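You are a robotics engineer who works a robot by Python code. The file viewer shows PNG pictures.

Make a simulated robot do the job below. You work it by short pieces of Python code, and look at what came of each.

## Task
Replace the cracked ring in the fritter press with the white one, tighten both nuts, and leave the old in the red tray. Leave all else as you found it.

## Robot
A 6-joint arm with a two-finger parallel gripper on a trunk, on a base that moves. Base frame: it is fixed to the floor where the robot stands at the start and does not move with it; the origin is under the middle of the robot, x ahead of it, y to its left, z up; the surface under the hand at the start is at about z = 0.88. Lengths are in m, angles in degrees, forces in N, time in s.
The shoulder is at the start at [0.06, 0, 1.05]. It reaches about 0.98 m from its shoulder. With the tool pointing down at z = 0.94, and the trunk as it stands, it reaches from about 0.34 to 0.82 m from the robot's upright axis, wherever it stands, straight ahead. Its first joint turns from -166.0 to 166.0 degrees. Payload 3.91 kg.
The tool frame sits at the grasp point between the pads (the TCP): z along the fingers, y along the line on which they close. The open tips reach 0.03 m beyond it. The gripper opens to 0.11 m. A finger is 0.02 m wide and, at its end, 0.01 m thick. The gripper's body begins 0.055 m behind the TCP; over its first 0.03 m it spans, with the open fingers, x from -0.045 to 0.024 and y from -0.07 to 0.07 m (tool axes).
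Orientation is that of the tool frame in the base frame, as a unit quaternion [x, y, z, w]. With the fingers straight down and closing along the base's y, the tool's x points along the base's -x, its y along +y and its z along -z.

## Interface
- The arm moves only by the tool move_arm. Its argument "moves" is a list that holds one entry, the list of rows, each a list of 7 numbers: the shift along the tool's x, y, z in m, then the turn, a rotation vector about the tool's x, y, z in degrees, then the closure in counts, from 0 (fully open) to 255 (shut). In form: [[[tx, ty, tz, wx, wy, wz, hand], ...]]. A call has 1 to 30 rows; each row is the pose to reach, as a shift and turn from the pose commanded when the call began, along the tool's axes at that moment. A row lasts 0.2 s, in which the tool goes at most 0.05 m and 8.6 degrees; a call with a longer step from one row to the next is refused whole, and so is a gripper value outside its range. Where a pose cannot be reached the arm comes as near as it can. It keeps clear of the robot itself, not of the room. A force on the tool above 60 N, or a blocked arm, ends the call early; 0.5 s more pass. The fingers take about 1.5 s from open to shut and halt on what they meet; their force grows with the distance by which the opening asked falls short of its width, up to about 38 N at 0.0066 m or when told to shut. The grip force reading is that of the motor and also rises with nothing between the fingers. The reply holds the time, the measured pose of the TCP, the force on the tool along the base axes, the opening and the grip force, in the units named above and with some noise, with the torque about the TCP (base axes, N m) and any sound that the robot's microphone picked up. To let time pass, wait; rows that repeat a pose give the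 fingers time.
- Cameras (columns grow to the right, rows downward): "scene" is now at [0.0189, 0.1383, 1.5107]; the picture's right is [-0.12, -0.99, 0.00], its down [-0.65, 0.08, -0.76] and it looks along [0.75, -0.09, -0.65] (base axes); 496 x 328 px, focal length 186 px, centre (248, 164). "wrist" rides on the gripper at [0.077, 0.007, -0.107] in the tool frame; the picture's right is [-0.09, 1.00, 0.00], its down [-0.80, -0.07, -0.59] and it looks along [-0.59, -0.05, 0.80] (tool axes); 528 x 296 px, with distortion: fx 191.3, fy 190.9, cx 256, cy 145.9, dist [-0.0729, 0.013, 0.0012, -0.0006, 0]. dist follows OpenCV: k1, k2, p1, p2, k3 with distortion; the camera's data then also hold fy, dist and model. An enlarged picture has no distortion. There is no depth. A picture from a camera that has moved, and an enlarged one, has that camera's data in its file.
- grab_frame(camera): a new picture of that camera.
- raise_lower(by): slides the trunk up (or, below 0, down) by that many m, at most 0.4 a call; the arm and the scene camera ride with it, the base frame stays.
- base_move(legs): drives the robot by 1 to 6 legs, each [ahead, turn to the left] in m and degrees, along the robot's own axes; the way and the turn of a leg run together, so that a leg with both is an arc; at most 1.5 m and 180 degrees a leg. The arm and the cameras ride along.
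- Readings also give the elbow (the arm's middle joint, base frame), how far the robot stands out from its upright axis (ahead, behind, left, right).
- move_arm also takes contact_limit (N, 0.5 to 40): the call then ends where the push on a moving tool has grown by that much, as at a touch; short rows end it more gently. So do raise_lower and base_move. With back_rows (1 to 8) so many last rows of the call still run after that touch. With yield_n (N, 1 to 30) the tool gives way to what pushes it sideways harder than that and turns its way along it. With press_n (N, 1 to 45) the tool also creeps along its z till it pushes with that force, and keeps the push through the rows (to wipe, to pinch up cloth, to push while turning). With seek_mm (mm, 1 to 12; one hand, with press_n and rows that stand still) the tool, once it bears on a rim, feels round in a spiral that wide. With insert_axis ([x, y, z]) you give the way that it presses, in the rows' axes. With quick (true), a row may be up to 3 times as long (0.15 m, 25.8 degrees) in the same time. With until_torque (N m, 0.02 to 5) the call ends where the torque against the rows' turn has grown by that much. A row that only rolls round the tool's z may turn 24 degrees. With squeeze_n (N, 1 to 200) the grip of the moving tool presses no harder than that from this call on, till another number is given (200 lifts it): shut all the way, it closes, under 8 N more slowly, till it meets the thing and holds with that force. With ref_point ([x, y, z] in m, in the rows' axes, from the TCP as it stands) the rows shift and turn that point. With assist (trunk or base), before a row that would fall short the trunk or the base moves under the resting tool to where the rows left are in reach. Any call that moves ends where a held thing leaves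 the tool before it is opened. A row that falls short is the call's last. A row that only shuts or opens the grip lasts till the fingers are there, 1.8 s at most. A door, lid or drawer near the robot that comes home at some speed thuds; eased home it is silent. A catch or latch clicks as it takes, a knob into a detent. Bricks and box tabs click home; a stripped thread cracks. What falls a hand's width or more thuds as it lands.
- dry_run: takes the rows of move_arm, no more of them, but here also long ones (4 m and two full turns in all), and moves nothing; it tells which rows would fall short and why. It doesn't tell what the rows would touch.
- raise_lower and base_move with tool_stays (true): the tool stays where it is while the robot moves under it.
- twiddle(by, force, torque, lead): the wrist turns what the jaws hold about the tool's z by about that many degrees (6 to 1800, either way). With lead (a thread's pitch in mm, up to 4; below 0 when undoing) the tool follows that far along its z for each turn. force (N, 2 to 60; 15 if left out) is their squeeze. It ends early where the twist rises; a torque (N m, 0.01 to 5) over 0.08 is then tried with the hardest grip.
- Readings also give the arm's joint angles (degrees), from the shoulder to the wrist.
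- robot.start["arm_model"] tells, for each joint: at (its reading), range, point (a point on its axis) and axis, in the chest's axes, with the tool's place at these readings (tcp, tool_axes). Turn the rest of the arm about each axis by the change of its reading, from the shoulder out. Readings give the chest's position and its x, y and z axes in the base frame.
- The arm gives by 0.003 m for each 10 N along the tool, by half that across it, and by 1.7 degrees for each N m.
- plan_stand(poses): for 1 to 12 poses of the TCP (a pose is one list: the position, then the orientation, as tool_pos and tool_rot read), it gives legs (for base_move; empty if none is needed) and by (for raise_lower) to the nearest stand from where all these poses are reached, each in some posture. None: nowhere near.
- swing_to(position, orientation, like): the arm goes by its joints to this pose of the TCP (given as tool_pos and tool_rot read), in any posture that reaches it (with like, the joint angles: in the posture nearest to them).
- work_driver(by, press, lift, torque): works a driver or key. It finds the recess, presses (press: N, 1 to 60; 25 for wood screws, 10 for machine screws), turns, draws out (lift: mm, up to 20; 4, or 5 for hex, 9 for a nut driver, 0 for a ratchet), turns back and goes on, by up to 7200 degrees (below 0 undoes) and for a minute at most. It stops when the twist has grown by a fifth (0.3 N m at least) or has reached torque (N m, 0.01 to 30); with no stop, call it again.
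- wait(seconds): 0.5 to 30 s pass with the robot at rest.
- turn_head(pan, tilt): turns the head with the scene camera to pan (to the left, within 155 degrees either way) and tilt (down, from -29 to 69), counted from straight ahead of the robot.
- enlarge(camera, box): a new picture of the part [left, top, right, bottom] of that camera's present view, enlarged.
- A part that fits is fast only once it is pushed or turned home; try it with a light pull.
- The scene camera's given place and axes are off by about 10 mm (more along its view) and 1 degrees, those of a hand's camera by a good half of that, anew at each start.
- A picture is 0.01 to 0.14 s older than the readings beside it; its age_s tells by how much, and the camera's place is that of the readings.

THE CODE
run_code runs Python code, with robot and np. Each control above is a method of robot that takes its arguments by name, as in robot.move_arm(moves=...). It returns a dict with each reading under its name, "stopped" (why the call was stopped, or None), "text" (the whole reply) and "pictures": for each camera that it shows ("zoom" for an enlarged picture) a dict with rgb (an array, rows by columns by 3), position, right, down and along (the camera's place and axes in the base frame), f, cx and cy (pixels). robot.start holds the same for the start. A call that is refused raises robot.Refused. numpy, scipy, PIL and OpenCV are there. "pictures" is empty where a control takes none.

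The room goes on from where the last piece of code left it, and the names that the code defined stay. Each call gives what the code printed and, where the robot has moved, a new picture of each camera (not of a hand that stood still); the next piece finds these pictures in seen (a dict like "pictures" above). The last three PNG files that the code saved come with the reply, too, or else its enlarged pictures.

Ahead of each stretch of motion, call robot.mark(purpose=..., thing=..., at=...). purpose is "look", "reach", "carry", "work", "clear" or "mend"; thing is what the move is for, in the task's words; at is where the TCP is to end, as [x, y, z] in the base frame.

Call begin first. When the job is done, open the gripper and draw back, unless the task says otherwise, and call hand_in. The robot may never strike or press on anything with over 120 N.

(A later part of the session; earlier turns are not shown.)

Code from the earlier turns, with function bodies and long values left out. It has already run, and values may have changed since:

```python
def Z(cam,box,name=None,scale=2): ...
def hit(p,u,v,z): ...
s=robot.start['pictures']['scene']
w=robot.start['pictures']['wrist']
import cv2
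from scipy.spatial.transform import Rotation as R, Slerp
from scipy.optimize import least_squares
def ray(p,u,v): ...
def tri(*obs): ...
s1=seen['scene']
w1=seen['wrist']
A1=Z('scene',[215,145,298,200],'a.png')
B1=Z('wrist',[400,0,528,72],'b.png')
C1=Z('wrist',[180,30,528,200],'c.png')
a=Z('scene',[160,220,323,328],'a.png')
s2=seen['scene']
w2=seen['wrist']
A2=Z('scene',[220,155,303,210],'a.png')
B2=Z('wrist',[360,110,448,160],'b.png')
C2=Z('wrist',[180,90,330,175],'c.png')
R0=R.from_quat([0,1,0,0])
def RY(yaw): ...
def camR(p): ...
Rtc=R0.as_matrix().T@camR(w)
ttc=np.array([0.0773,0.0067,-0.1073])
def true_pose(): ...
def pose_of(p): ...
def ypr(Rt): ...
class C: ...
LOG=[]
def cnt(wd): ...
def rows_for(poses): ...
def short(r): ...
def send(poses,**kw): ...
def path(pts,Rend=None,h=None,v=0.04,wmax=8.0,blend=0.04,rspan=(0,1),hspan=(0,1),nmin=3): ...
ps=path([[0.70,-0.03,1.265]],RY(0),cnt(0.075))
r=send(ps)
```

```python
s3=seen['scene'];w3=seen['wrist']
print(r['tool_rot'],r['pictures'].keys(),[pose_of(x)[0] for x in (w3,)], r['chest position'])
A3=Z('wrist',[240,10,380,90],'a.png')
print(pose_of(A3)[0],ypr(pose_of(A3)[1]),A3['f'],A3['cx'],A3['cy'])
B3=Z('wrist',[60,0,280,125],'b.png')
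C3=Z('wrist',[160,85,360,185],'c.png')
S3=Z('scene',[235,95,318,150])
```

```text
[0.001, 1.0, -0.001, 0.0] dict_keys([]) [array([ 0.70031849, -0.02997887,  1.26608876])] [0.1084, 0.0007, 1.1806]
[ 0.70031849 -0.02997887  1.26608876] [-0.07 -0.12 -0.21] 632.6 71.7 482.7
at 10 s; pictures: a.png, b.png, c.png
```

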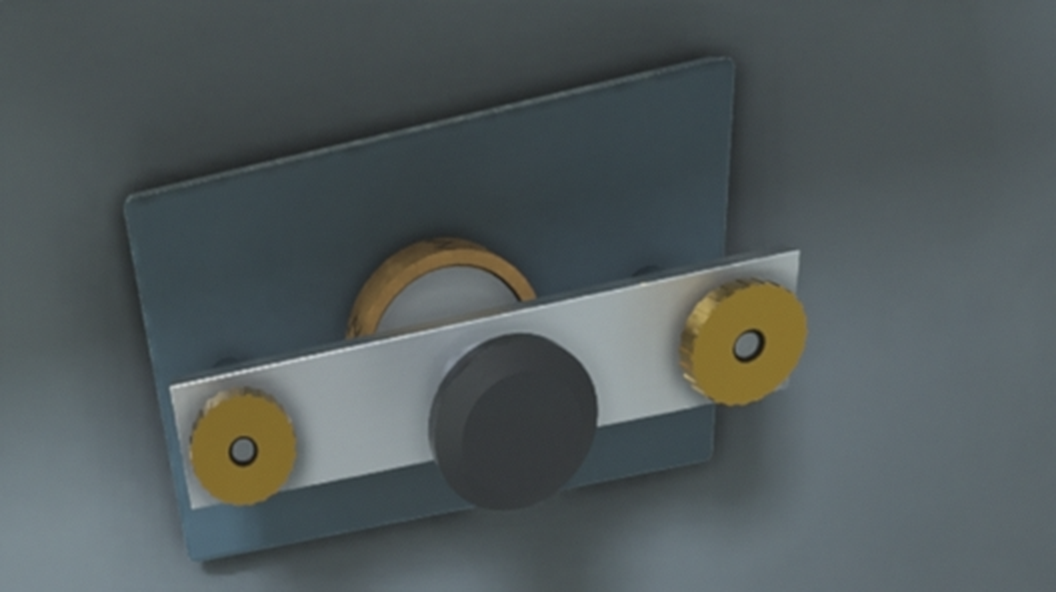

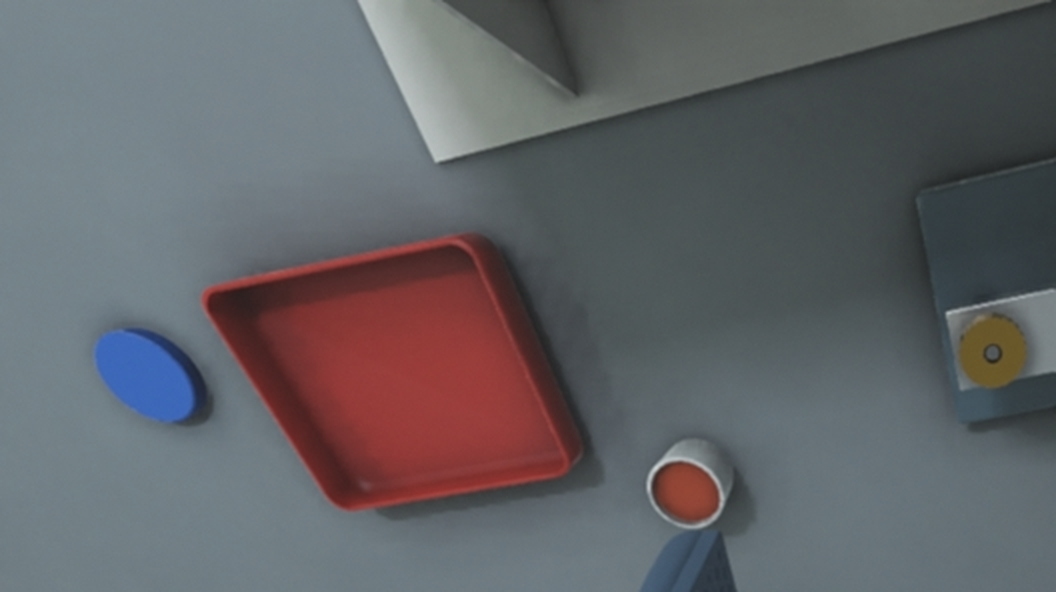

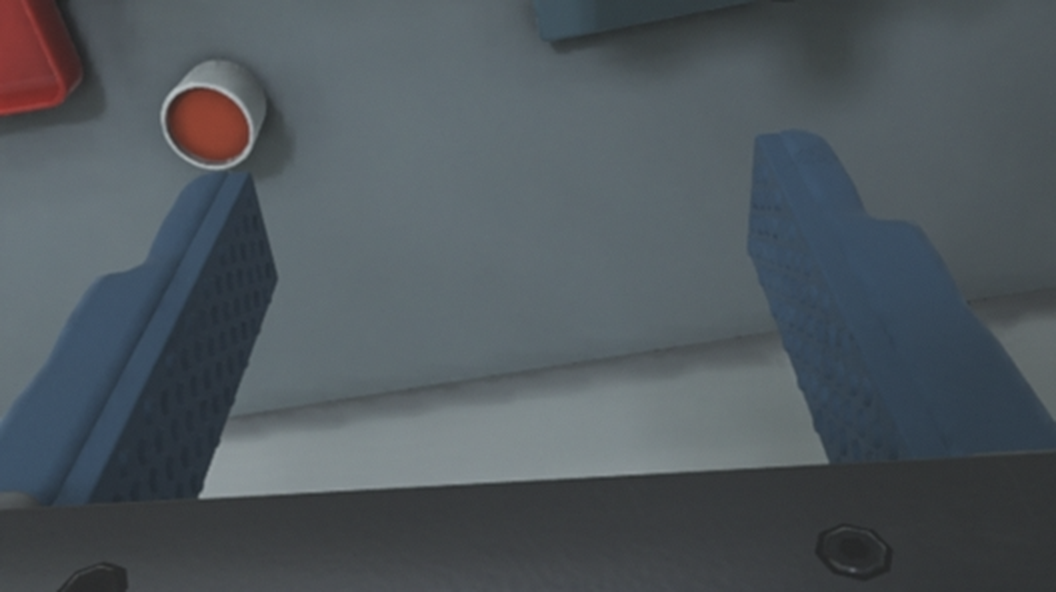

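```python
OBS=[]   # (cam, pic, name, u, v, sigma_px)
FOB=[]   # (pic, sx, sy, width, u, v)
def ob(cam,p,name,u,v,sc=2,sg=0.7): OBS.append((cam,p,name,u/sc,v/sc,sg))
def nrm(p,u,v):
    if p.get('dist') is not None:
        K=np.array([[p['f'],0,p['cx']],[0,p.get('fy',p['f']),p['cy']],[0,0,1]])
        return cv2.undistortPointsIter(np.array([[[u,v]]],float),K,np.array(p['dist']),None,None,(3,100,1e-9))[0,0]
    return np.array([(u-p['cx'])/p['f'],(v-p['cy'])/p.get('fy',p['f'])])
for p,wd,L in ((C3,0.0751,[(1,-1,249,173),(-1,-1,278,276),(1,1,756,137),(-1,1,748,249)]),(C2,0.1098,[(1,-1,46,159),(-1,-1,92,297),(1,1,1029,87),(-1,1,1006,235)])):
    for sx,sy,u,v in L: FOB.append((p,sx,sy,wd,u/2,v/2))
ob('w',A3,'nutR',243.5,451);ob('w',A3,'nutL',749,345);ob('w',B2,'nutL',823,305)
ob('s',A2,'nutL',165,335.5);ob('s',A2,'nutR',507,273);ob('s',A1,'nutL',206,268)
ob('w',A3,'knob',521,434,sg=2);ob('w',B2,'knob',594,446,sg=2);ob('s',A2,'knob',339,237,sg=2)
ob('w',A3,'brNL',800,250);ob('w',B2,'brNL',882,188);ob('w',A3,'brNR',170,385);ob('w',A3,'brFR',192,509)
ob('s',A2,'brNL',129,403,sg=1.5);ob('s',A2,'brNR',561,322,sg=1.5)
ob('w',B3,'tin',686,492);ob('w',C2,'tin',807,454);ob('s',A2,'tin',854,218)
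ob('w',B3,'blue',146,376,sg=1.5);ob('w',C1,'blue',67,434,sg=1.5)
ob('w',C2,'cardTR',562,378);ob('s',s2,'cardTR',343.5,169,1,1);ob('s',s,'cardTR',341,125,1,1)
ob('w',C1,'cardTL',978,424);ob('s',A2,'cardTL',202,398);ob('s',A1,'cardTL',236,268)
ob('w',B1,'cardBL',212,326);ob('w',w,'cardBL',475,48,1,1);ob('s',s,'cardBL',243.5,219,1,1)
ob('w',B1,'white',627,378,sg=3);ob('s',a,'white',342,73)
POSE={}
def key(p): return tuple(np.round(np.r_[p['position'],p['along']],4))
def bundle(verbose=True):
    global CAL,PT,DP
    names=sorted({o[2] for o in OBS}); views=sorted({key(o[1]) for o in OBS})
    X0=[]
    for n in names:
        oo=[(o[1],o[3],o[4]) for o in OBS if o[2]==n]
        X0.append(tri(*oo)[0] if len({key(o[0]) for o in oo})>1 else hit(*oo[0],0.98))
    pre=[(c,camR(p),np.array(p['position']),views.index(key(p)),names.index(n),nrm(p,u,v),sg/p['f']) for c,p,n,u,v,sg in OBS]
    fpre=[(sx,sy,wd,nrm(p,u,v),1.0/p['f']) for p,sx,sy,wd,u,v in FOB]
    nv=len(views);X0=np.array(X0)
    def f(x):
        cal={'w':(x[0:3],R.from_rotvec(x[3:6]).as_matrix()),'s':(x[6:9],R.from_rotvec(x[9:12]).as_matrix())}
        fp=x[12:15];dv=x[15:15+6*nv].reshape(nv,6);X=x[15+6*nv:].reshape(-1,3);dR=R.from_rotvec(dv[:,3:]).as_matrix()
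        res=[]
        for c,Rc,o,vi,ni,m,sg in pre:
            q=cal[c][1].T@((dR[vi]@Rc).T@(X[ni]-o-dv[vi,:3])-cal[c][0]);res+=list((q[:2]/q[2]-m)/sg)
        for sx,sy,wd,m,sg in fpre:
            Xt=np.array([sx*(0.01+fp[0]),sy*(wd/2+fp[1]),0.03+fp[2]])
            q=cal['w'][1].T@(Rtc.T@(Xt-ttc)-cal['w'][0]);res+=list((q[:2]/q[2]-m)/sg)
        return np.r_[res,x[0:3]/0.006,x[3:6]/0.01,x[6:9]/0.012,x[9:12]/0.018,fp/np.array([0.001,0.0005,0.001]),(dv[:,:3]/0.0007).ravel(),(dv[:,3:]/0.002).ravel(),((X-X0)/1.0).ravel()]
    sol=least_squares(f,np.r_[np.zeros(15+6*nv),X0.ravel()],loss='soft_l1',f_scale=2,x_scale=0.001)
    x=sol.x;sd=np.sqrt(np.diag(np.linalg.inv(sol.jac.T@sol.jac)))
    CAL={'w':(x[0:3],R.from_rotvec(x[3:6]).as_matrix()),'s':(x[6:9],R.from_rotvec(x[9:12]).as_matrix())}
    PT=dict(zip(names,x[15+6*nv:].reshape(-1,3)));DP=dict(zip(views,x[15:15+6*nv].reshape(nv,6)))
    if verbose:
        print('cost',sol.cost.round(1),'wrist',(x[:3]*1e3).round(1),np.degrees(x[3:6]).round(2),'sd',(sd[:3]*1e3).round(1),np.degrees(sd[3:6]).round(2),'scene',(x[6:9]*1e3).round(1),np.degrees(x[9:12]).round(2),'finger',(x[12:15]*1e3).round(2))
        for n,e in zip(names,sd[15+6*nv:].reshape(-1,3)): print(n,PT[n].round(4),(e*1e3).round(1))
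        rr=sol.fun[:2*(len(pre)+len(fpre))].reshape(-1,2)
        for i,e in enumerate(rr):
            if np.abs(e).max()>2: print('res',(OBS[i][0],OBS[i][2],i) if i<len(OBS) else ('finger',i-len(OBS)),e.round(1))
def fix(p,c='w'):
    Rc=camR(p);o=np.array(p['position'],float)
    if key(p) in DP: d=DP[key(p)];Rc=R.from_rotvec(d[3:]).as_matrix()@Rc;o=o+d[:3]
    o=o+Rc@CAL[c][0];Rc=Rc@CAL[c][1]
    q=dict(p);q.update(position=o,right=Rc[:,0],down=Rc[:,1],along=Rc[:,2]);return q
bundle()
```

```text
cost 7.2 wrist [0.1 2.7 4.4] [-0.22 -0.02 -0.51] sd [0.8 1.2 1.4] [0.38 0.28 0.11] scene [-9.   6.8  3.3] [-1.26  0.56  0.14] finger [-0.65  0.26 -0.1 ]
blue [ 0.7302 -0.5015  0.8843] [3.7 5.4 6.3]
brFR [ 0.7469 -0.0208  0.9815] [292.9   5.7 956.1]
brNL [0.6926 0.1496 0.9744] [2.3 2.2 3.2]
brNR [ 0.7129 -0.025   0.9751] [2.2 1.7 3.8]
cardBL [0.397  0.1117 0.8847] [2.7 3.9 5. ]
cardTL [0.5442 0.1281 1.1458] [2.  2.1 2.9]
cardTR [ 0.5958 -0.2891  1.1429] [3.7 0.9 5.1]
knob [0.7205 0.0647 1.0263] [2.2 1.9 3. ]
nutL [0.7121 0.1339 0.9909] [2.2 2.  3.1]
nutR [ 0.7292 -0.0051  0.9894] [2.2 1.7 3.2]
tin [ 0.8157 -0.1899  0.9121] [3.1 2.  3.5]
white [0.4173 0.2253 0.9081] [2.9 2.9 4.7]
at 10 s; pictures: none, as the robot has not moved
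```

```python
robot.mark(purpose='reach',thing='right nut',at=[0.729,-0.005,1.065])
ps=path([[0.729,-0.005,1.19],[0.729,-0.005,1.065]],RY(80),cnt(0.05),blend=0.08)
print(len(ps),robot.dry_run(moves=[rows_for(ps)])['text'])
r=send(ps)
```

```text
14 every row is in reach
time: 13.6
tool_pos: [0.7284, -0.0061, 1.066]
wrist_force: [0.4, 0.9, 0.4]
moment: [0.0, -0.03, 0.03]
width: 0.0501
grasp_force: 0.0
joint angles: [0.6, 34.8, 0.0, 96.6, 0.1, 48.8, -80.8]
joints allow a turn about the tool's z of: [250.0, -90.0]
stops so far: 1
TRUE [ 0.7291 -0.0059  1.0662] [ 8.008e+01 -1.200e-01  6.000e-02] CMD [ 0.729 -0.005  1.065]
at 14 s; pictures: scene, wrist
```

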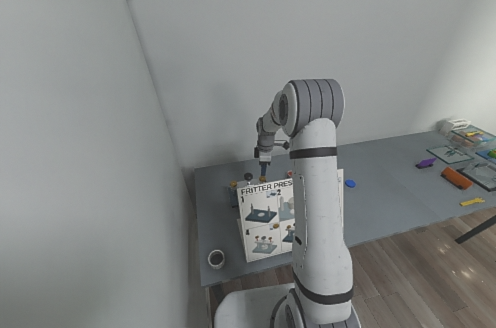

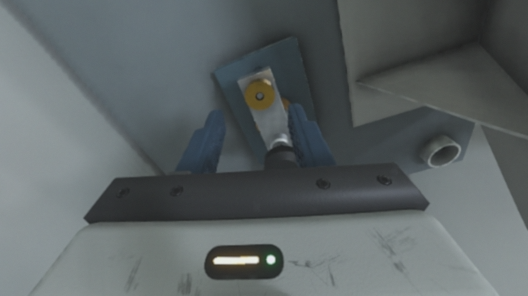

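```python
s4=seen['scene'];w4=seen['wrist']
A4=Z('wrist',[215,62,305,114],'a.png')
B4=Z('wrist',[160,30,380,160],'b.png')
C4=Z('wrist',[390,110,510,178],'c.png')
```

```text
at 14 s; pictures: a.png, b.png, c.png
```

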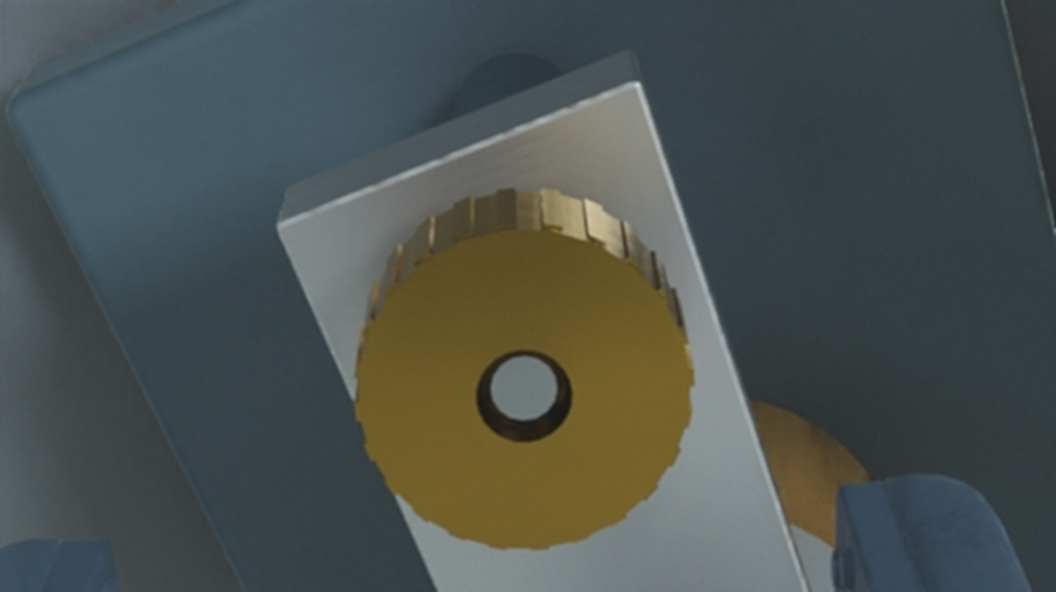

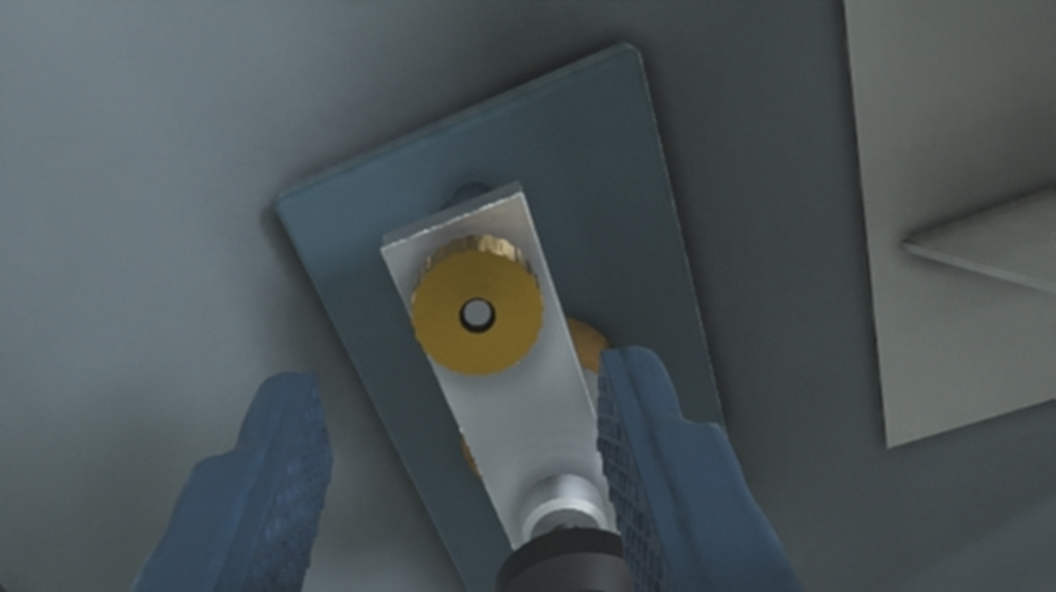

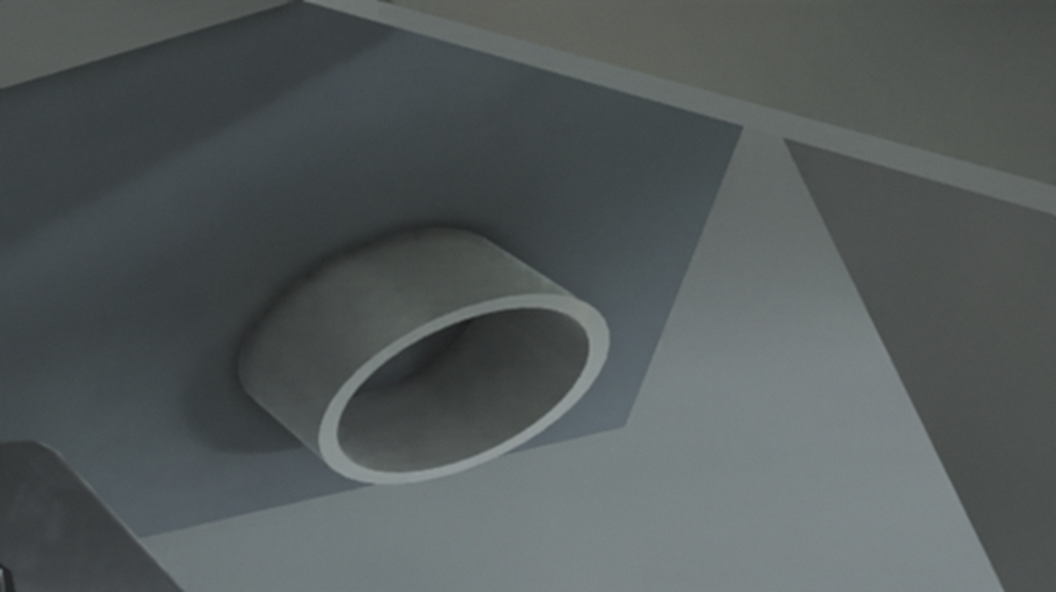

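```python
ob('w',A4,'nutR',524.5,396);ob('w',A4,'brNR',640,82);ob('w',A4,'brFR',277,226)
ob('w',B4,'baseNR',639,50,sg=1.5);ob('w',A3,'baseNR',124,201,sg=1.5);ob('w',B4,'baseFR',274,204,sg=1.5);ob('w',A3,'baseFR',191,562,sg=1.5)
ob('w',C4,'white',464,391,sg=2)
FOB+= [(A4,1,-1,0.0501,111/2,541/2),(A4,1,1,0.0501,839/2,486/2)]
bundle()
def H(p,u,v,z,c='w'): return hit(fix(p,c),u/2,v/2,z)
zn=PT['nutR'][2]
print('nut dia',np.linalg.norm(H(A4,356,405,zn)-H(A4,694,385,zn)),'hole',np.linalg.norm(H(A4,477,397,zn)-H(A4,572,395,zn)))
print('knob dia',np.linalg.norm(H(A3,429,428,1.02)-H(A3,598,412,1.02)))
print('white dia',np.linalg.norm(H(a,298,73,PT['white'][2],'s')-H(a,387,73,PT['white'][2],'s')))
def zof(p,u,v,xy,c='w'):
    q=fix(p,c);d=ray(q,u/2,v/2);t=(np.array(xy[:2])-q['position'][:2])@d[:2]/(d[:2]@d[:2]);return q['position']+t*d
print('bridge bottom',zof(A4,633,50,PT['brNR']),zof(B2,843,165,PT['brNL']))
```

```text
cost 10.1 wrist [-0.   3.8  4. ] [ 0.19  0.03 -0.49] sd [0.5 0.8 1.1] [0.22 0.16 0.09] scene [-8.2  3.3  0.6] [-1.59  0.49  0.17] finger [-0.59  0.46 -0.05]
baseFR [ 0.788  -0.0211  0.8985] [2.7 1.6 8.9]
baseNR [ 0.6696 -0.0354  0.9022] [1.2 1.1 5.3]
blue [ 0.7266 -0.5009  0.8832] [2.6 5.1 5.8]
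brFR [ 0.7458 -0.0202  0.9745] [1.  1.  3.3]
brNL [0.6897 0.1504 0.9747] [1.1 1.6 2.6]
brNR [ 0.7103 -0.0243  0.9746] [0.8 0.9 2.6]
cardBL [0.3946 0.1117 0.8855] [1.8 3.6 4.6]
cardTL [0.5438 0.1284 1.1453] [1.6 1.8 2.2]
cardTR [ 0.5939 -0.2885  1.1439] [3.5 0.7 4.9]
knob [0.7181 0.0654 1.0263] [1.3 1.4 2.5]
nutL [0.7094 0.1347 0.991 ] [1.  1.4 2.4]
nutR [ 0.7261 -0.0044  0.99  ] [0.8 0.9 2.3]
tin [ 0.812  -0.1889  0.9119] [1.7 1.1 2.9]
white [0.4154 0.2265 0.9067] [1.9 1.8 2.7]
nut dia 0.030582545484460617 hole 0.008587738401904603
knob dia 0.04368603815719208
white dia 0.06114817766991475
bridge bottom [ 0.7103152  -0.02432211  0.96324458] [0.68997634 0.15029072 0.96366849]
at 14 s; pictures: none, as the robot has not moved
```

```python
robot.mark(purpose='reach',thing='right nut',at=[0.7261,-0.0044,1.009])
r=send(path([[0.7261,-0.0044,1.009]],RY(80),cnt(0.04),v=0.015))
A5=Z('wrist',[205,90,305,150],'a.png')
B5=Z('wrist',[160,50,380,180],'b.png')
S5=Z('scene',[222,125,305,195],'c.png')
```

```text
time: 15.3
tool_pos: [0.7246, -0.0033, 1.009]
wrist_force: [-0.3, -0.9, 0.1]
moment: [0.01, 0.01, 0.02]
width: 0.0391
grasp_force: 0.1
joint angles: [0.4, 39.4, 0.0, 98.9, 0.1, 41.8, -80.5]
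joints allow a turn about the tool's z of: [250.0, -90.0]
stops so far: 1
TRUE [ 0.7245 -0.003   1.0082] [8.006e+01 0.000e+00 4.000e-02] CMD [ 0.7261 -0.0044  1.009 ]
at 15 s; pictures: scene, wrist, a.png, b.png, c.png
```

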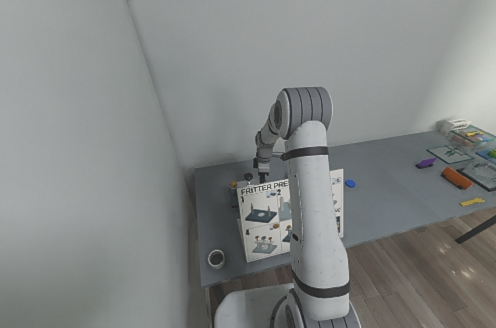

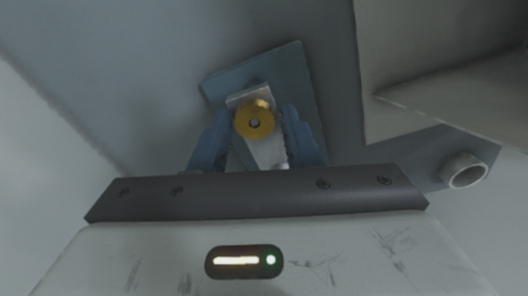

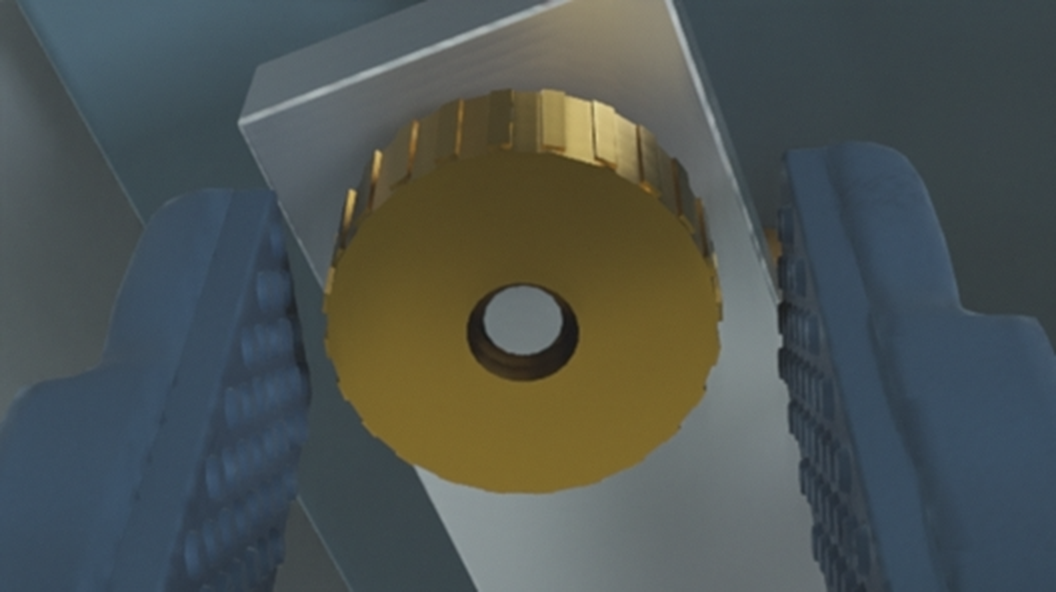

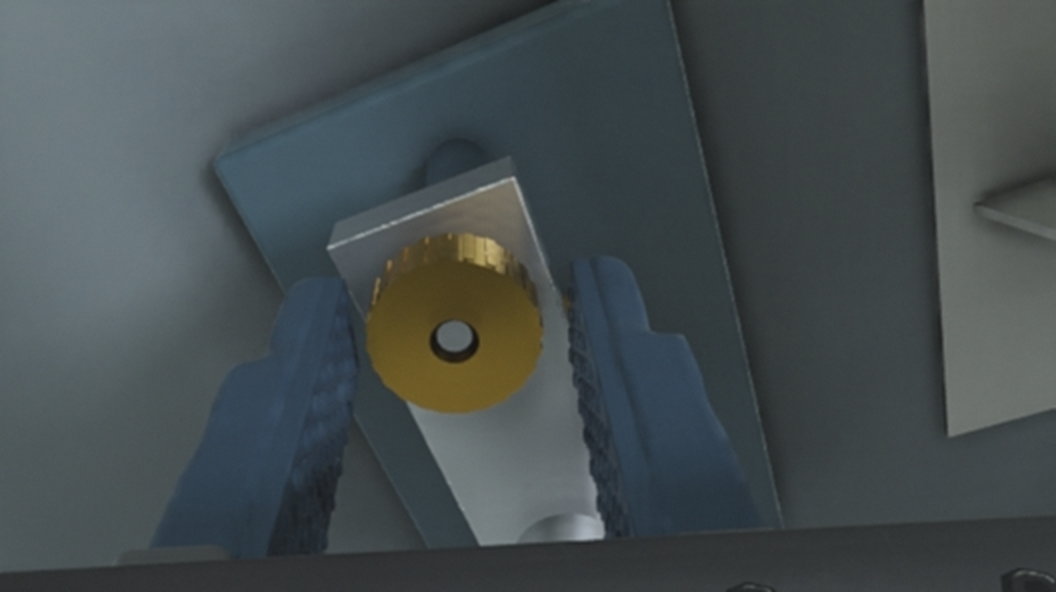

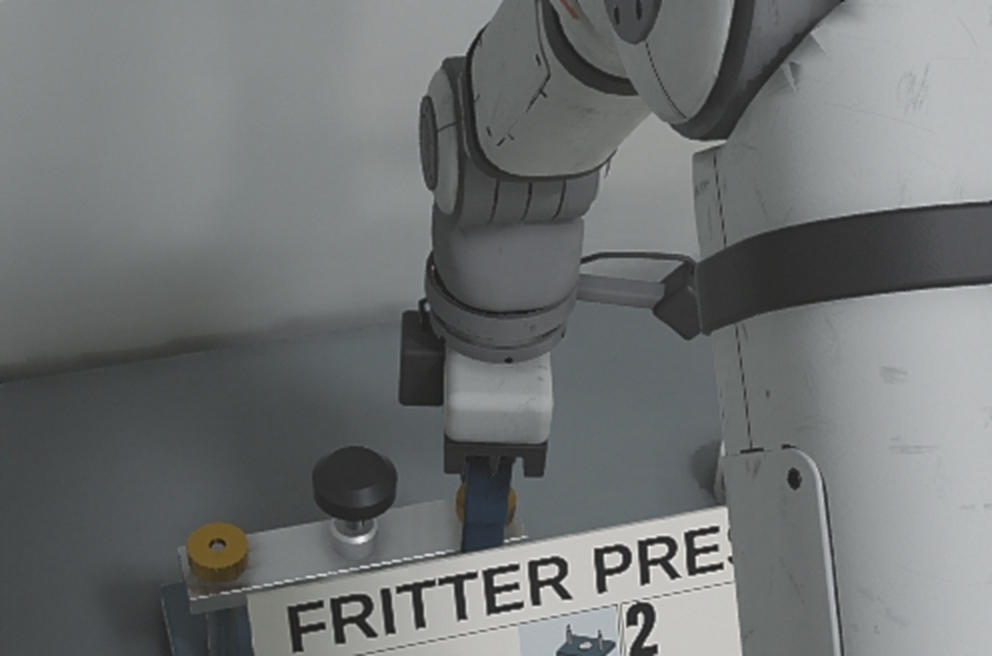

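```python
ob('w',A5,'nutR',523,333);ob('w',A5,'brFR',238,123);ob('w',B5,'brNR',515,177)
ob('w',B5,'baseFR',213,163,sg=1.5)
FOB+= [(A5,1,-1,0.0391,276/2,190/2),(A5,1,1,0.0391,785/2,151/2)]
bundle()
def toolray(p,u,v):
    m=nrm(p,u/2,v/2);d=Rtc@CAL['w'][1]@np.r_[m,1];o=ttc+Rtc@CAL['w'][0];return o,d
def HT(p,u,v,zt):
    o,d=toolray(p,u,v);return o+d*(zt-o[2])/d[2]
for zt in (0.017,0.019,0.021): print(zt,HT(A5,523,333,zt).round(4),np.linalg.norm(HT(A5,324,335,zt)-HT(A5,722,315,zt)))
print(DP[key(A5)])
```

```text
cost 11.7 wrist [-0.   4.2  3.6] [ 0.29  0.03 -0.48] sd [0.4 0.8 1. ] [0.19 0.15 0.09] scene [-8.   2.4 -0.4] [-1.67  0.48  0.16] finger [-0.56  0.59 -0.03]
baseFR [ 0.7883 -0.0209  0.8952] [2.3 1.5 6.8]
baseNR [ 0.6689 -0.0354  0.9012] [0.9 1.  4.9]
blue [ 0.7257 -0.5009  0.8833] [2.5 5.1 5.7]
brFR [ 0.7455 -0.0201  0.9736] [0.8 0.8 2.4]
brNL [0.6892 0.1507 0.9745] [0.9 1.4 2.3]
brNR [ 0.7098 -0.0243  0.974 ] [0.6 0.7 2.2]
cardBL [0.3939 0.1117 0.8858] [1.6 3.6 4.5]
cardTL [0.5436 0.1285 1.1453] [1.6 1.7 2. ]
cardTR [ 0.5933 -0.2885  1.1443] [3.5 0.7 4.9]
knob [0.7176 0.0655 1.0262] [1.2 1.3 2.3]
nutL [0.7088 0.1349 0.9909] [0.9 1.3 2.1]
nutR [ 0.7257 -0.0044  0.9896] [0.6 0.8 1.9]
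tin [ 0.8112 -0.1889  0.9116] [1.5 1.  2.7]
white [0.4145 0.2266 0.9066] [1.7 1.7 2.4]
0.017 [ 0.0022 -0.0009  0.017 ] 0.030156169185341558
0.019 [ 0.0011 -0.001   0.019 ] 0.030643112635096854
0.021 [-0.     -0.0012  0.021 ] 0.031130056084852156
[ 3.67378511e-04  6.88298687e-06  1.75745702e-04  1.23932351e-04
 -5.49032999e-04 -2.27248289e-04]
at 15 s; pictures: none, as the robot has not moved
```

```python
tgt=C.P+C.R.apply([0.001,-0.001,0.0])
robot.mark(purpose='reach',thing='right nut',at=tgt.tolist())
r=send([(tgt,C.R,C.h),(tgt,C.R,255)],squeeze_n=20)
A6=Z('wrist',[205,90,305,150],'a.png')
```

```text
time: 16.6
tool_pos: [0.7256, -0.0057, 1.0088]
wrist_force: [-0.1, -0.7, 0.6]
moment: [-0.02, -0.06, -0.01]
width: 0.0285
grasp_force: 18.4
joint angles: [0.6, 39.6, 0.0, 98.6, 0.1, 42.0, -80.7]
joints allow a turn about the tool's z of: [250.0, -90.0]
stops so far: 1
TRUE [ 0.7259 -0.0057  1.009 ] [80.12 -0.14  0.21] CMD [ 0.7269 -0.0056  1.009 ]
at 17 s; pictures: scene, wrist, a.png
```

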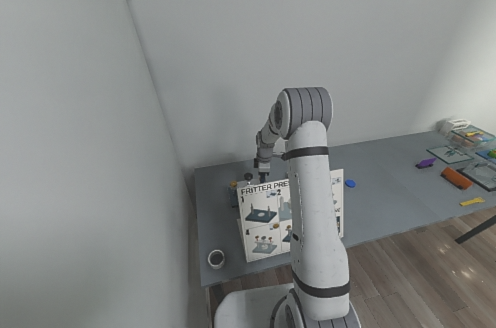

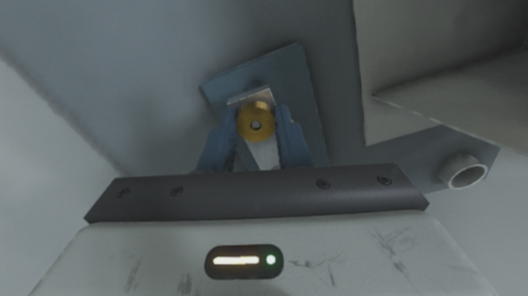

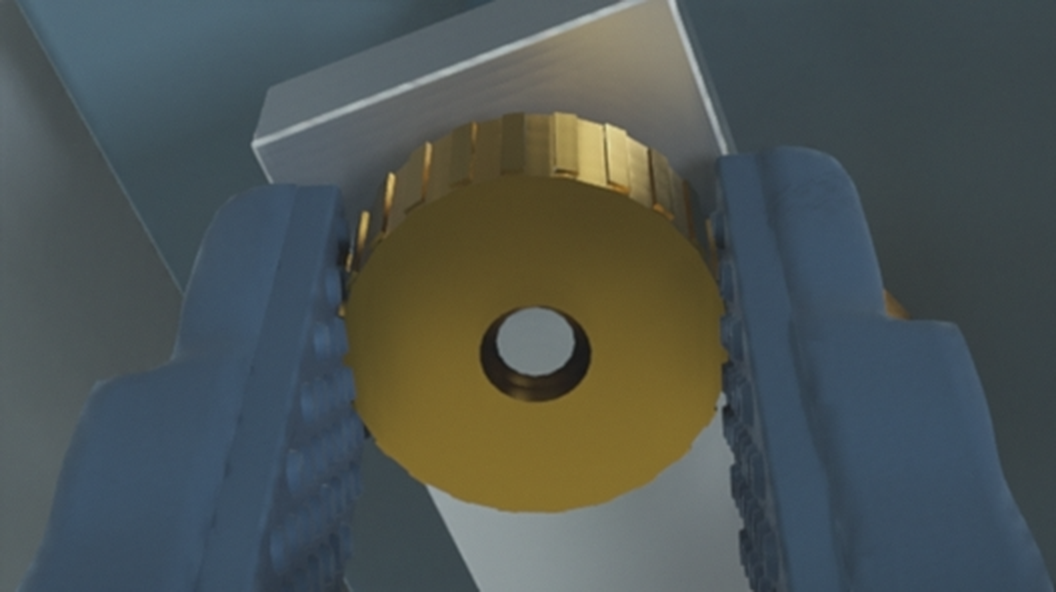

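```python
print(HT(A6,535,354,0.0193))
def after(r):
    P,Rt=true_pose(); C.P,C.R=(P+np.array(r['tool_pos']))/2,Rt
    skip=('elbow','trunk travel','robot x','stands out','chest','head pan','tool_rot')
    print('\n'.join(l for l in r['text'].split('\n') if not l.startswith(skip)))
    print('TRUE',P.round(4),ypr(Rt))
cmdR=C.P.copy()
robot.mark(purpose='work',thing='right nut',at=(C.P+[0,0,0.0015]).tolist())
r=robot.twiddle(by=-360,force=25,torque=1.0,lead=-1.25)
after(r)
A7=Z('wrist',[205,90,305,150],'a.png')
```

```text
[-0.00100095 -0.00028336  0.0193    ]
time: 32.6
tool_pos: [0.7259, -0.0055, 1.013]
wrist_force: [-0.1, 0.1, -0.2]
mean force: [-0.37, -0.32, -1.87]
moment: [0.02, -0.03, -0.05]
width: 0.0445
grasp_force: 0.2
joint angles: [0.6, 39.2, 0.0, 98.6, 0.1, 42.2, -81.0]
stops so far: 1
fingers rolled: -360.0
strokes: 3
TRUE [ 0.7266 -0.0052  1.0142] [ 8.035e+01 -1.200e-01 -1.000e-02]
at 33 s; pictures: scene, wrist, a.png
```

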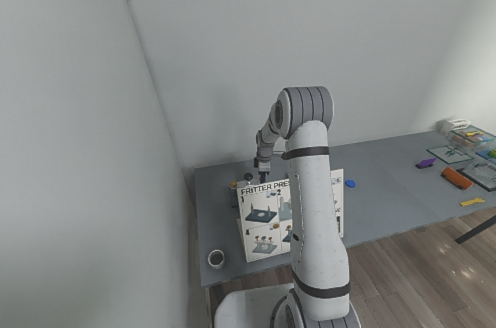

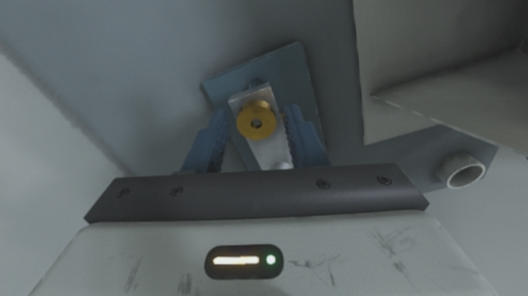

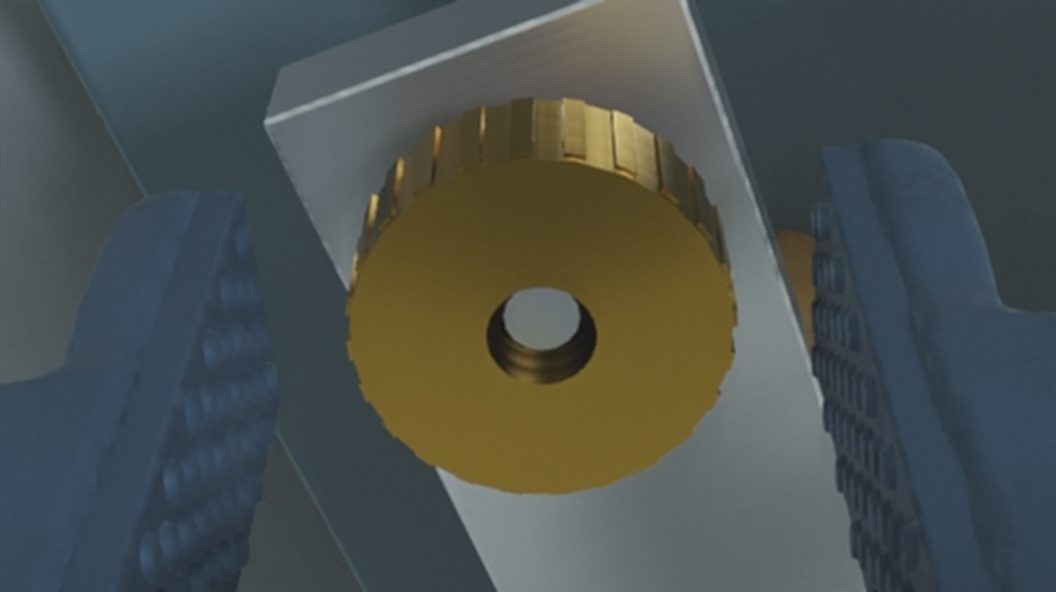

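```python
print(HT(A7,541.5,336,0.0223),np.linalg.norm(HT(A7,346,338,0.0223)-HT(A7,738,318,0.0223)))
tgt=C.P+C.R.apply([-0.0005,0,0.003])
robot.mark(purpose='work',thing='right nut',at=(tgt+[0,0,0.003]).tolist())
r=send([(tgt,C.R,C.h),(tgt,C.R,255)])
r=robot.twiddle(by=-720,force=25,torque=1.0,lead=-1.25)
after(r)
A8=Z('wrist',[205,90,305,150],'a.png')
```

```text
[-0.00114027  0.00020854  0.0223    ] 0.030994708929188087
time: 33.6
tool_pos: [0.7262, -0.0056, 1.0098]
wrist_force: [-0.4, -0.5, 0.3]
moment: [-0.03, -0.09, -0.01]
width: 0.029
grasp_force: 16.4
joint angles: [0.5, 39.4, 0.0, 98.8, 0.1, 41.9, -81.0]
joints allow a turn about the tool's z of: [250.0, -90.0]
stops so far: 1
TRUE [ 0.7258 -0.0053  1.01  ] [ 8.034e+01 -2.000e-02 -1.300e-01] CMD [ 0.7263 -0.0049  1.0106]
time: 62.2
tool_pos: [0.7245, -0.0044, 1.0138]
wrist_force: [0.4, 0.2, -0.2]
mean force: [0.45, -0.4, -2.21]
moment: [-0.02, 0.01, 0.04]
width: 0.0448
grasp_force: 0.0
joint angles: [0.4, 39.1, 0.0, 98.6, -0.7, 42.6, -80.4]
stops so far: 1
fingers rolled: -720.0
strokes: 5
TRUE [ 0.724  -0.0058  1.015 ] [80.62  0.49  0.15]
at 62 s; pictures: scene, wrist, a.png
```

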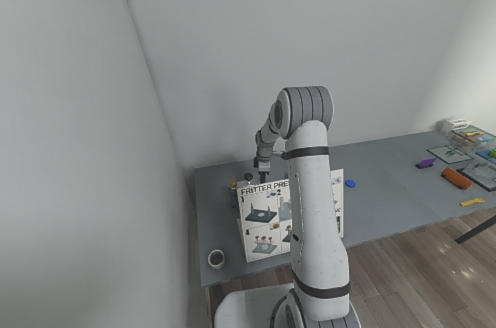

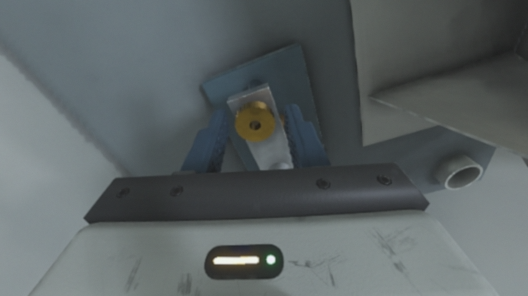

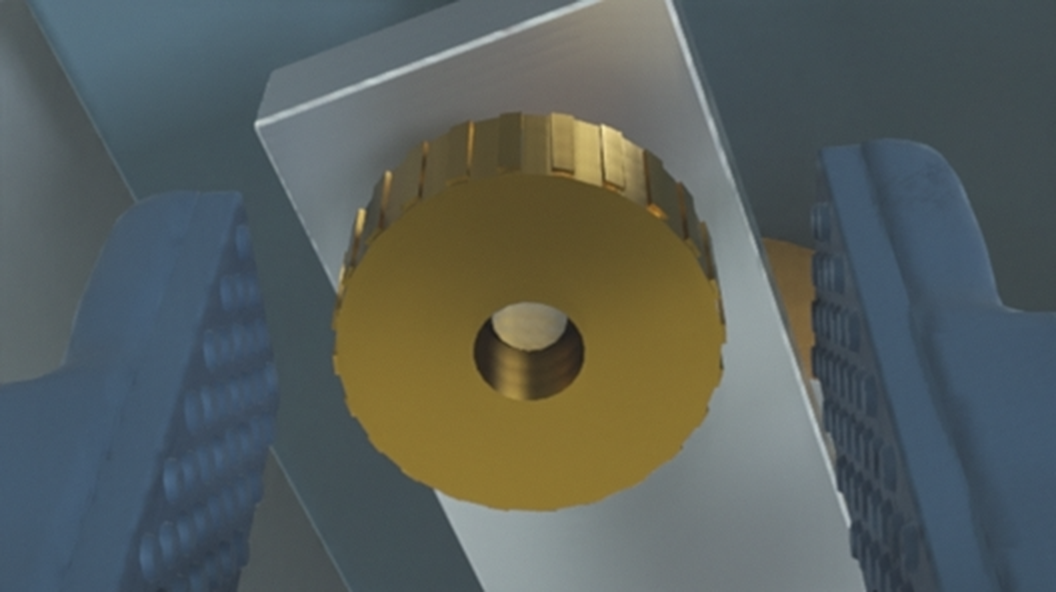

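```python
robot.mark(purpose='work',thing='right nut',at=(C.P+[0,0,0.007]).tolist())
r=robot.twiddle(by=-1800,force=25,torque=1.0,lead=-1.25)
after(r)
A9=Z('wrist',[205,90,305,150],'a.png')
```

```text
time: 79.6
tool_pos: [0.7245, -0.0048, 1.0193]
wrist_force: [0.0, 0.3, -0.4]
moment: [-0.03, 0.0, 0.02]
width: 0.0286
grasp_force: 22.1
joint angles: [0.5, 38.4, 0.0, 98.7, -0.4, 42.9, -150.8]
stops so far: 1
fingers rolled: -430.0
strokes: 3
stopped: it has come off its thread and is still held
TRUE [ 0.7249 -0.007   1.0195] [150.6    0.     0.27]
at 80 s; pictures: scene, wrist, a.png
```

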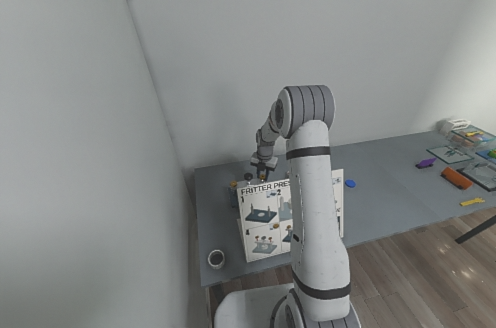

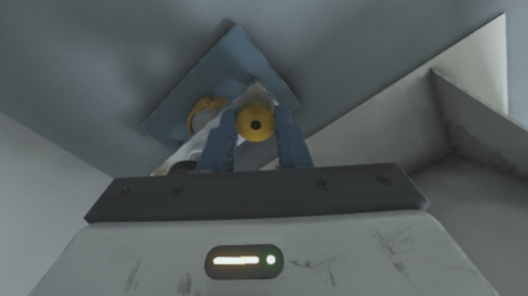

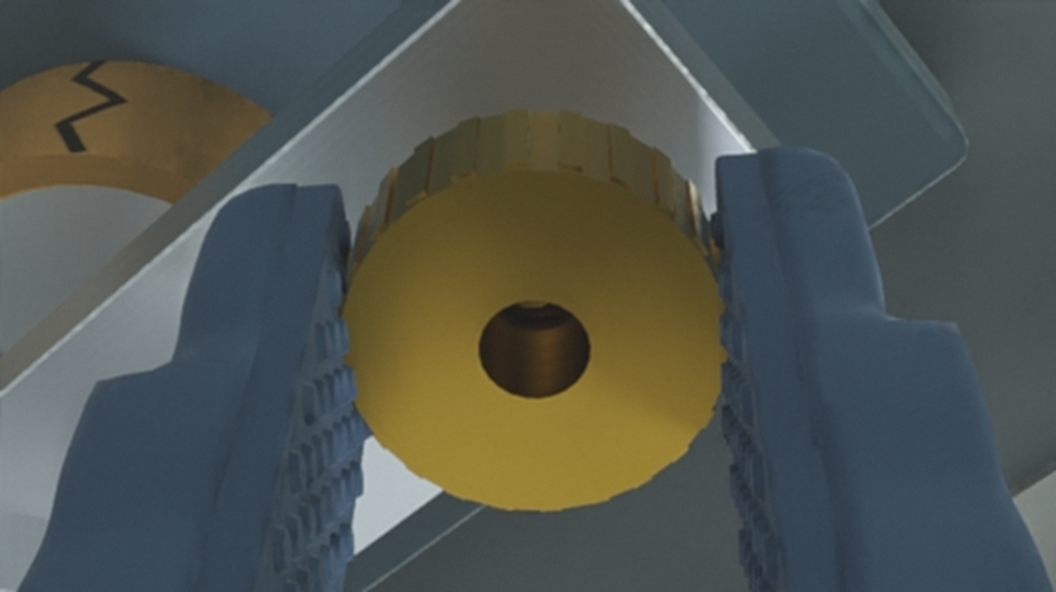

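```python
B9=Z('wrist',[130,15,330,140],'a.png')
C9=Z('wrist',[175,70,295,145],'b.png')
print(HT(A9,534.5,349.5,0.0205))
```

```text
[-0.001286   -0.00035108  0.0205    ]
at 80 s; pictures: a.png, b.png
```

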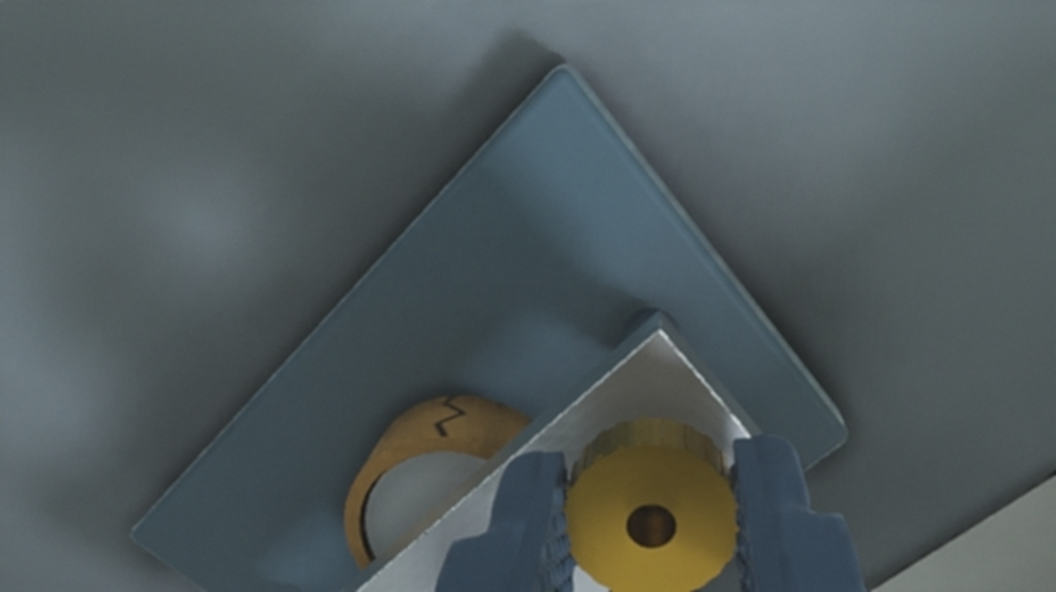

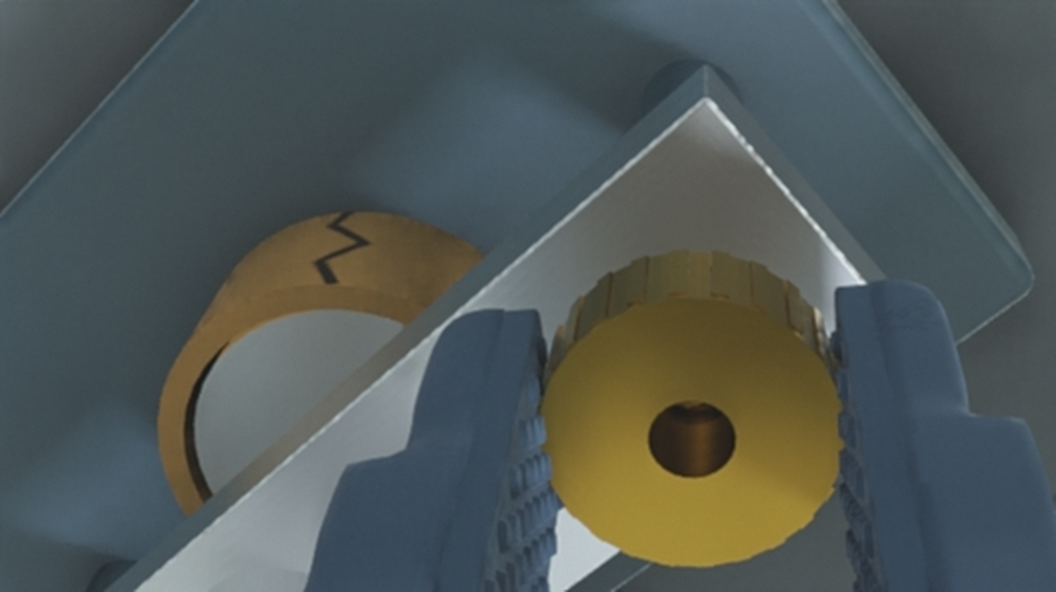

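```python
ob('w',C9,'brFR',706,99);ob('w',B9,'baseFR',563,65,sg=1.5);ob('w',B9,'baseNR',850,438,sg=1.5)
ob('w',B9,'baseFL',128,536,sg=1.5);ob('w',A3,'baseFL',713,460,sg=1.5)
ob('w',A6,'nutR',535,354);ob('w',A6,'brFR',251,144);ob('w',A7,'brFR',264,123);ob('w',A8,'brFR',254,125)
bundle()
p0=C.P.copy(); spotR=np.array([0.735,-0.105])
robot.mark(purpose='carry',thing='right nut',at=[*spotR,0.913])
r=send(path([[p0[0],p0[1],1.05],[*spotR,1.05],[*spotR,0.926]],RY(90),v=0.03,blend=[0.016,0.04],rspan=(0.1,0.65)))
A10=Z('wrist',[205,90,305,150],'a.png')
```

```text
cost 16.4 wrist [0.4 4.  3.4] [ 0.2  -0.12 -0.52] sd [0.4 0.7 1. ] [0.17 0.13 0.09] scene [-8.9  3.8  0.6] [-1.54  0.59  0.12] finger [-0.54  0.64 -0.04]
baseFL [0.7654 0.1657 0.899 ] [1.  2.2 3.3]
baseFR [ 0.7868 -0.0227  0.901 ] [0.9 0.8 3.5]
baseNR [ 0.6693 -0.0361  0.9007] [0.8 0.7 3. ]
blue [ 0.7256 -0.5018  0.8851] [2.4 5.1 5.6]
brFR [ 0.7452 -0.021   0.9755] [0.4 0.5 1.6]
brNL [0.6895 0.1494 0.9751] [0.8 1.2 2.1]
brNR [ 0.7099 -0.0251  0.9756] [0.4 0.6 1.8]
cardBL [0.3948 0.1109 0.8853] [1.5 3.6 4.5]
cardTL [0.544  0.1279 1.1451] [1.5 1.6 1.9]
cardTR [ 0.5932 -0.2885  1.1452] [3.5 0.7 4.9]
knob [0.7177 0.0646 1.0269] [1.1 1.2 2.2]
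nutL [0.7091 0.1337 0.9915] [0.8 1.  1.9]
nutR [ 0.7256 -0.0053  0.991 ] [0.4 0.6 1.5]
tin [ 0.8111 -0.1897  0.9134] [1.4 0.9 2.4]
white [0.4156 0.2257 0.9064] [1.6 1.5 2.2]
time: 83.5
tool_pos: [0.7357, -0.1042, 0.9267]
wrist_force: [-0.2, 0.1, -0.7]
moment: [0.0, 0.0, -0.04]
width: 0.0286
grasp_force: 22.0
joint angles: [10.3, 49.7, 0.0, 94.3, -0.1, 35.9, -100.2]
joints allow a turn about the tool's z of: [270.0, -70.0]
stops so far: 1
TRUE [ 0.7362 -0.1047  0.9278] [ 8.991e+01 -1.000e-02 -1.600e-01] CMD [ 0.735 -0.105  0.926]
at 84 s; pictures: scene, wrist, a.png
```

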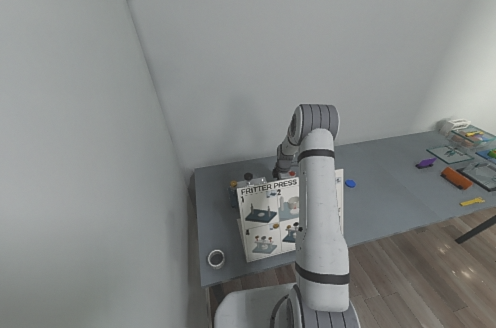

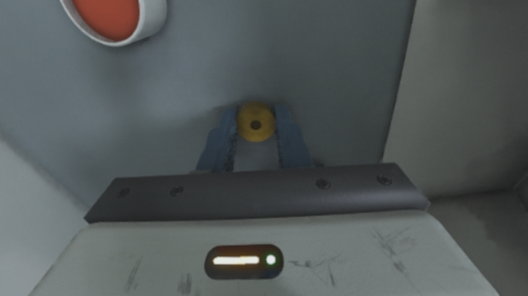

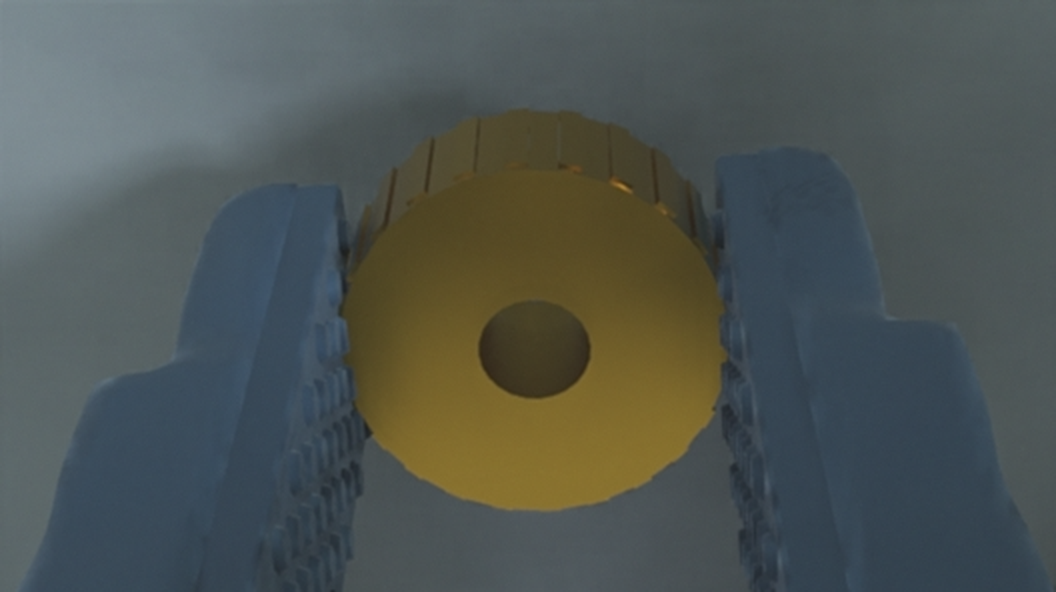

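```python
def line(P,step,Rend=None,h=None):
    P=np.array(P,float);n=max(1,int(np.ceil(np.linalg.norm(P-C.P)/step)));Rend=C.R if Rend is None else Rend;h=C.h if h is None else h
    rv=(C.R.inv()*Rend).as_rotvec()
    return [(C.P+(P-C.P)*k/n,C.R*R.from_rotvec(rv*k/n),h) for k in range(1,n+1)]
r=send(line([*spotR,0.906],0.002),contact_limit=3)
```

```text
time: 86.0
tool_pos: [0.7351, -0.1044, 0.9132]
wrist_force: [-0.1, -0.4, 0.6]
moment: [0.01, 0.0, 0.02]
width: 0.0286
grasp_force: 21.3
joint angles: [10.4, 51.3, 0.0, 94.0, -0.2, 34.7, -100.2]
joints allow a turn about the tool's z of: [270.0, -70.0]
stops so far: 1
stopped in row 10: the force on the tool changed by as much as was asked; the commanded pose now lies on the row's line, as far along as the tool got
TRUE [ 0.7365 -0.1042  0.9128] [ 8.985e+01  6.000e-02 -6.000e-02] CMD [ 0.7365 -0.1042  0.9128]
at 86 s; pictures: scene, wrist
```

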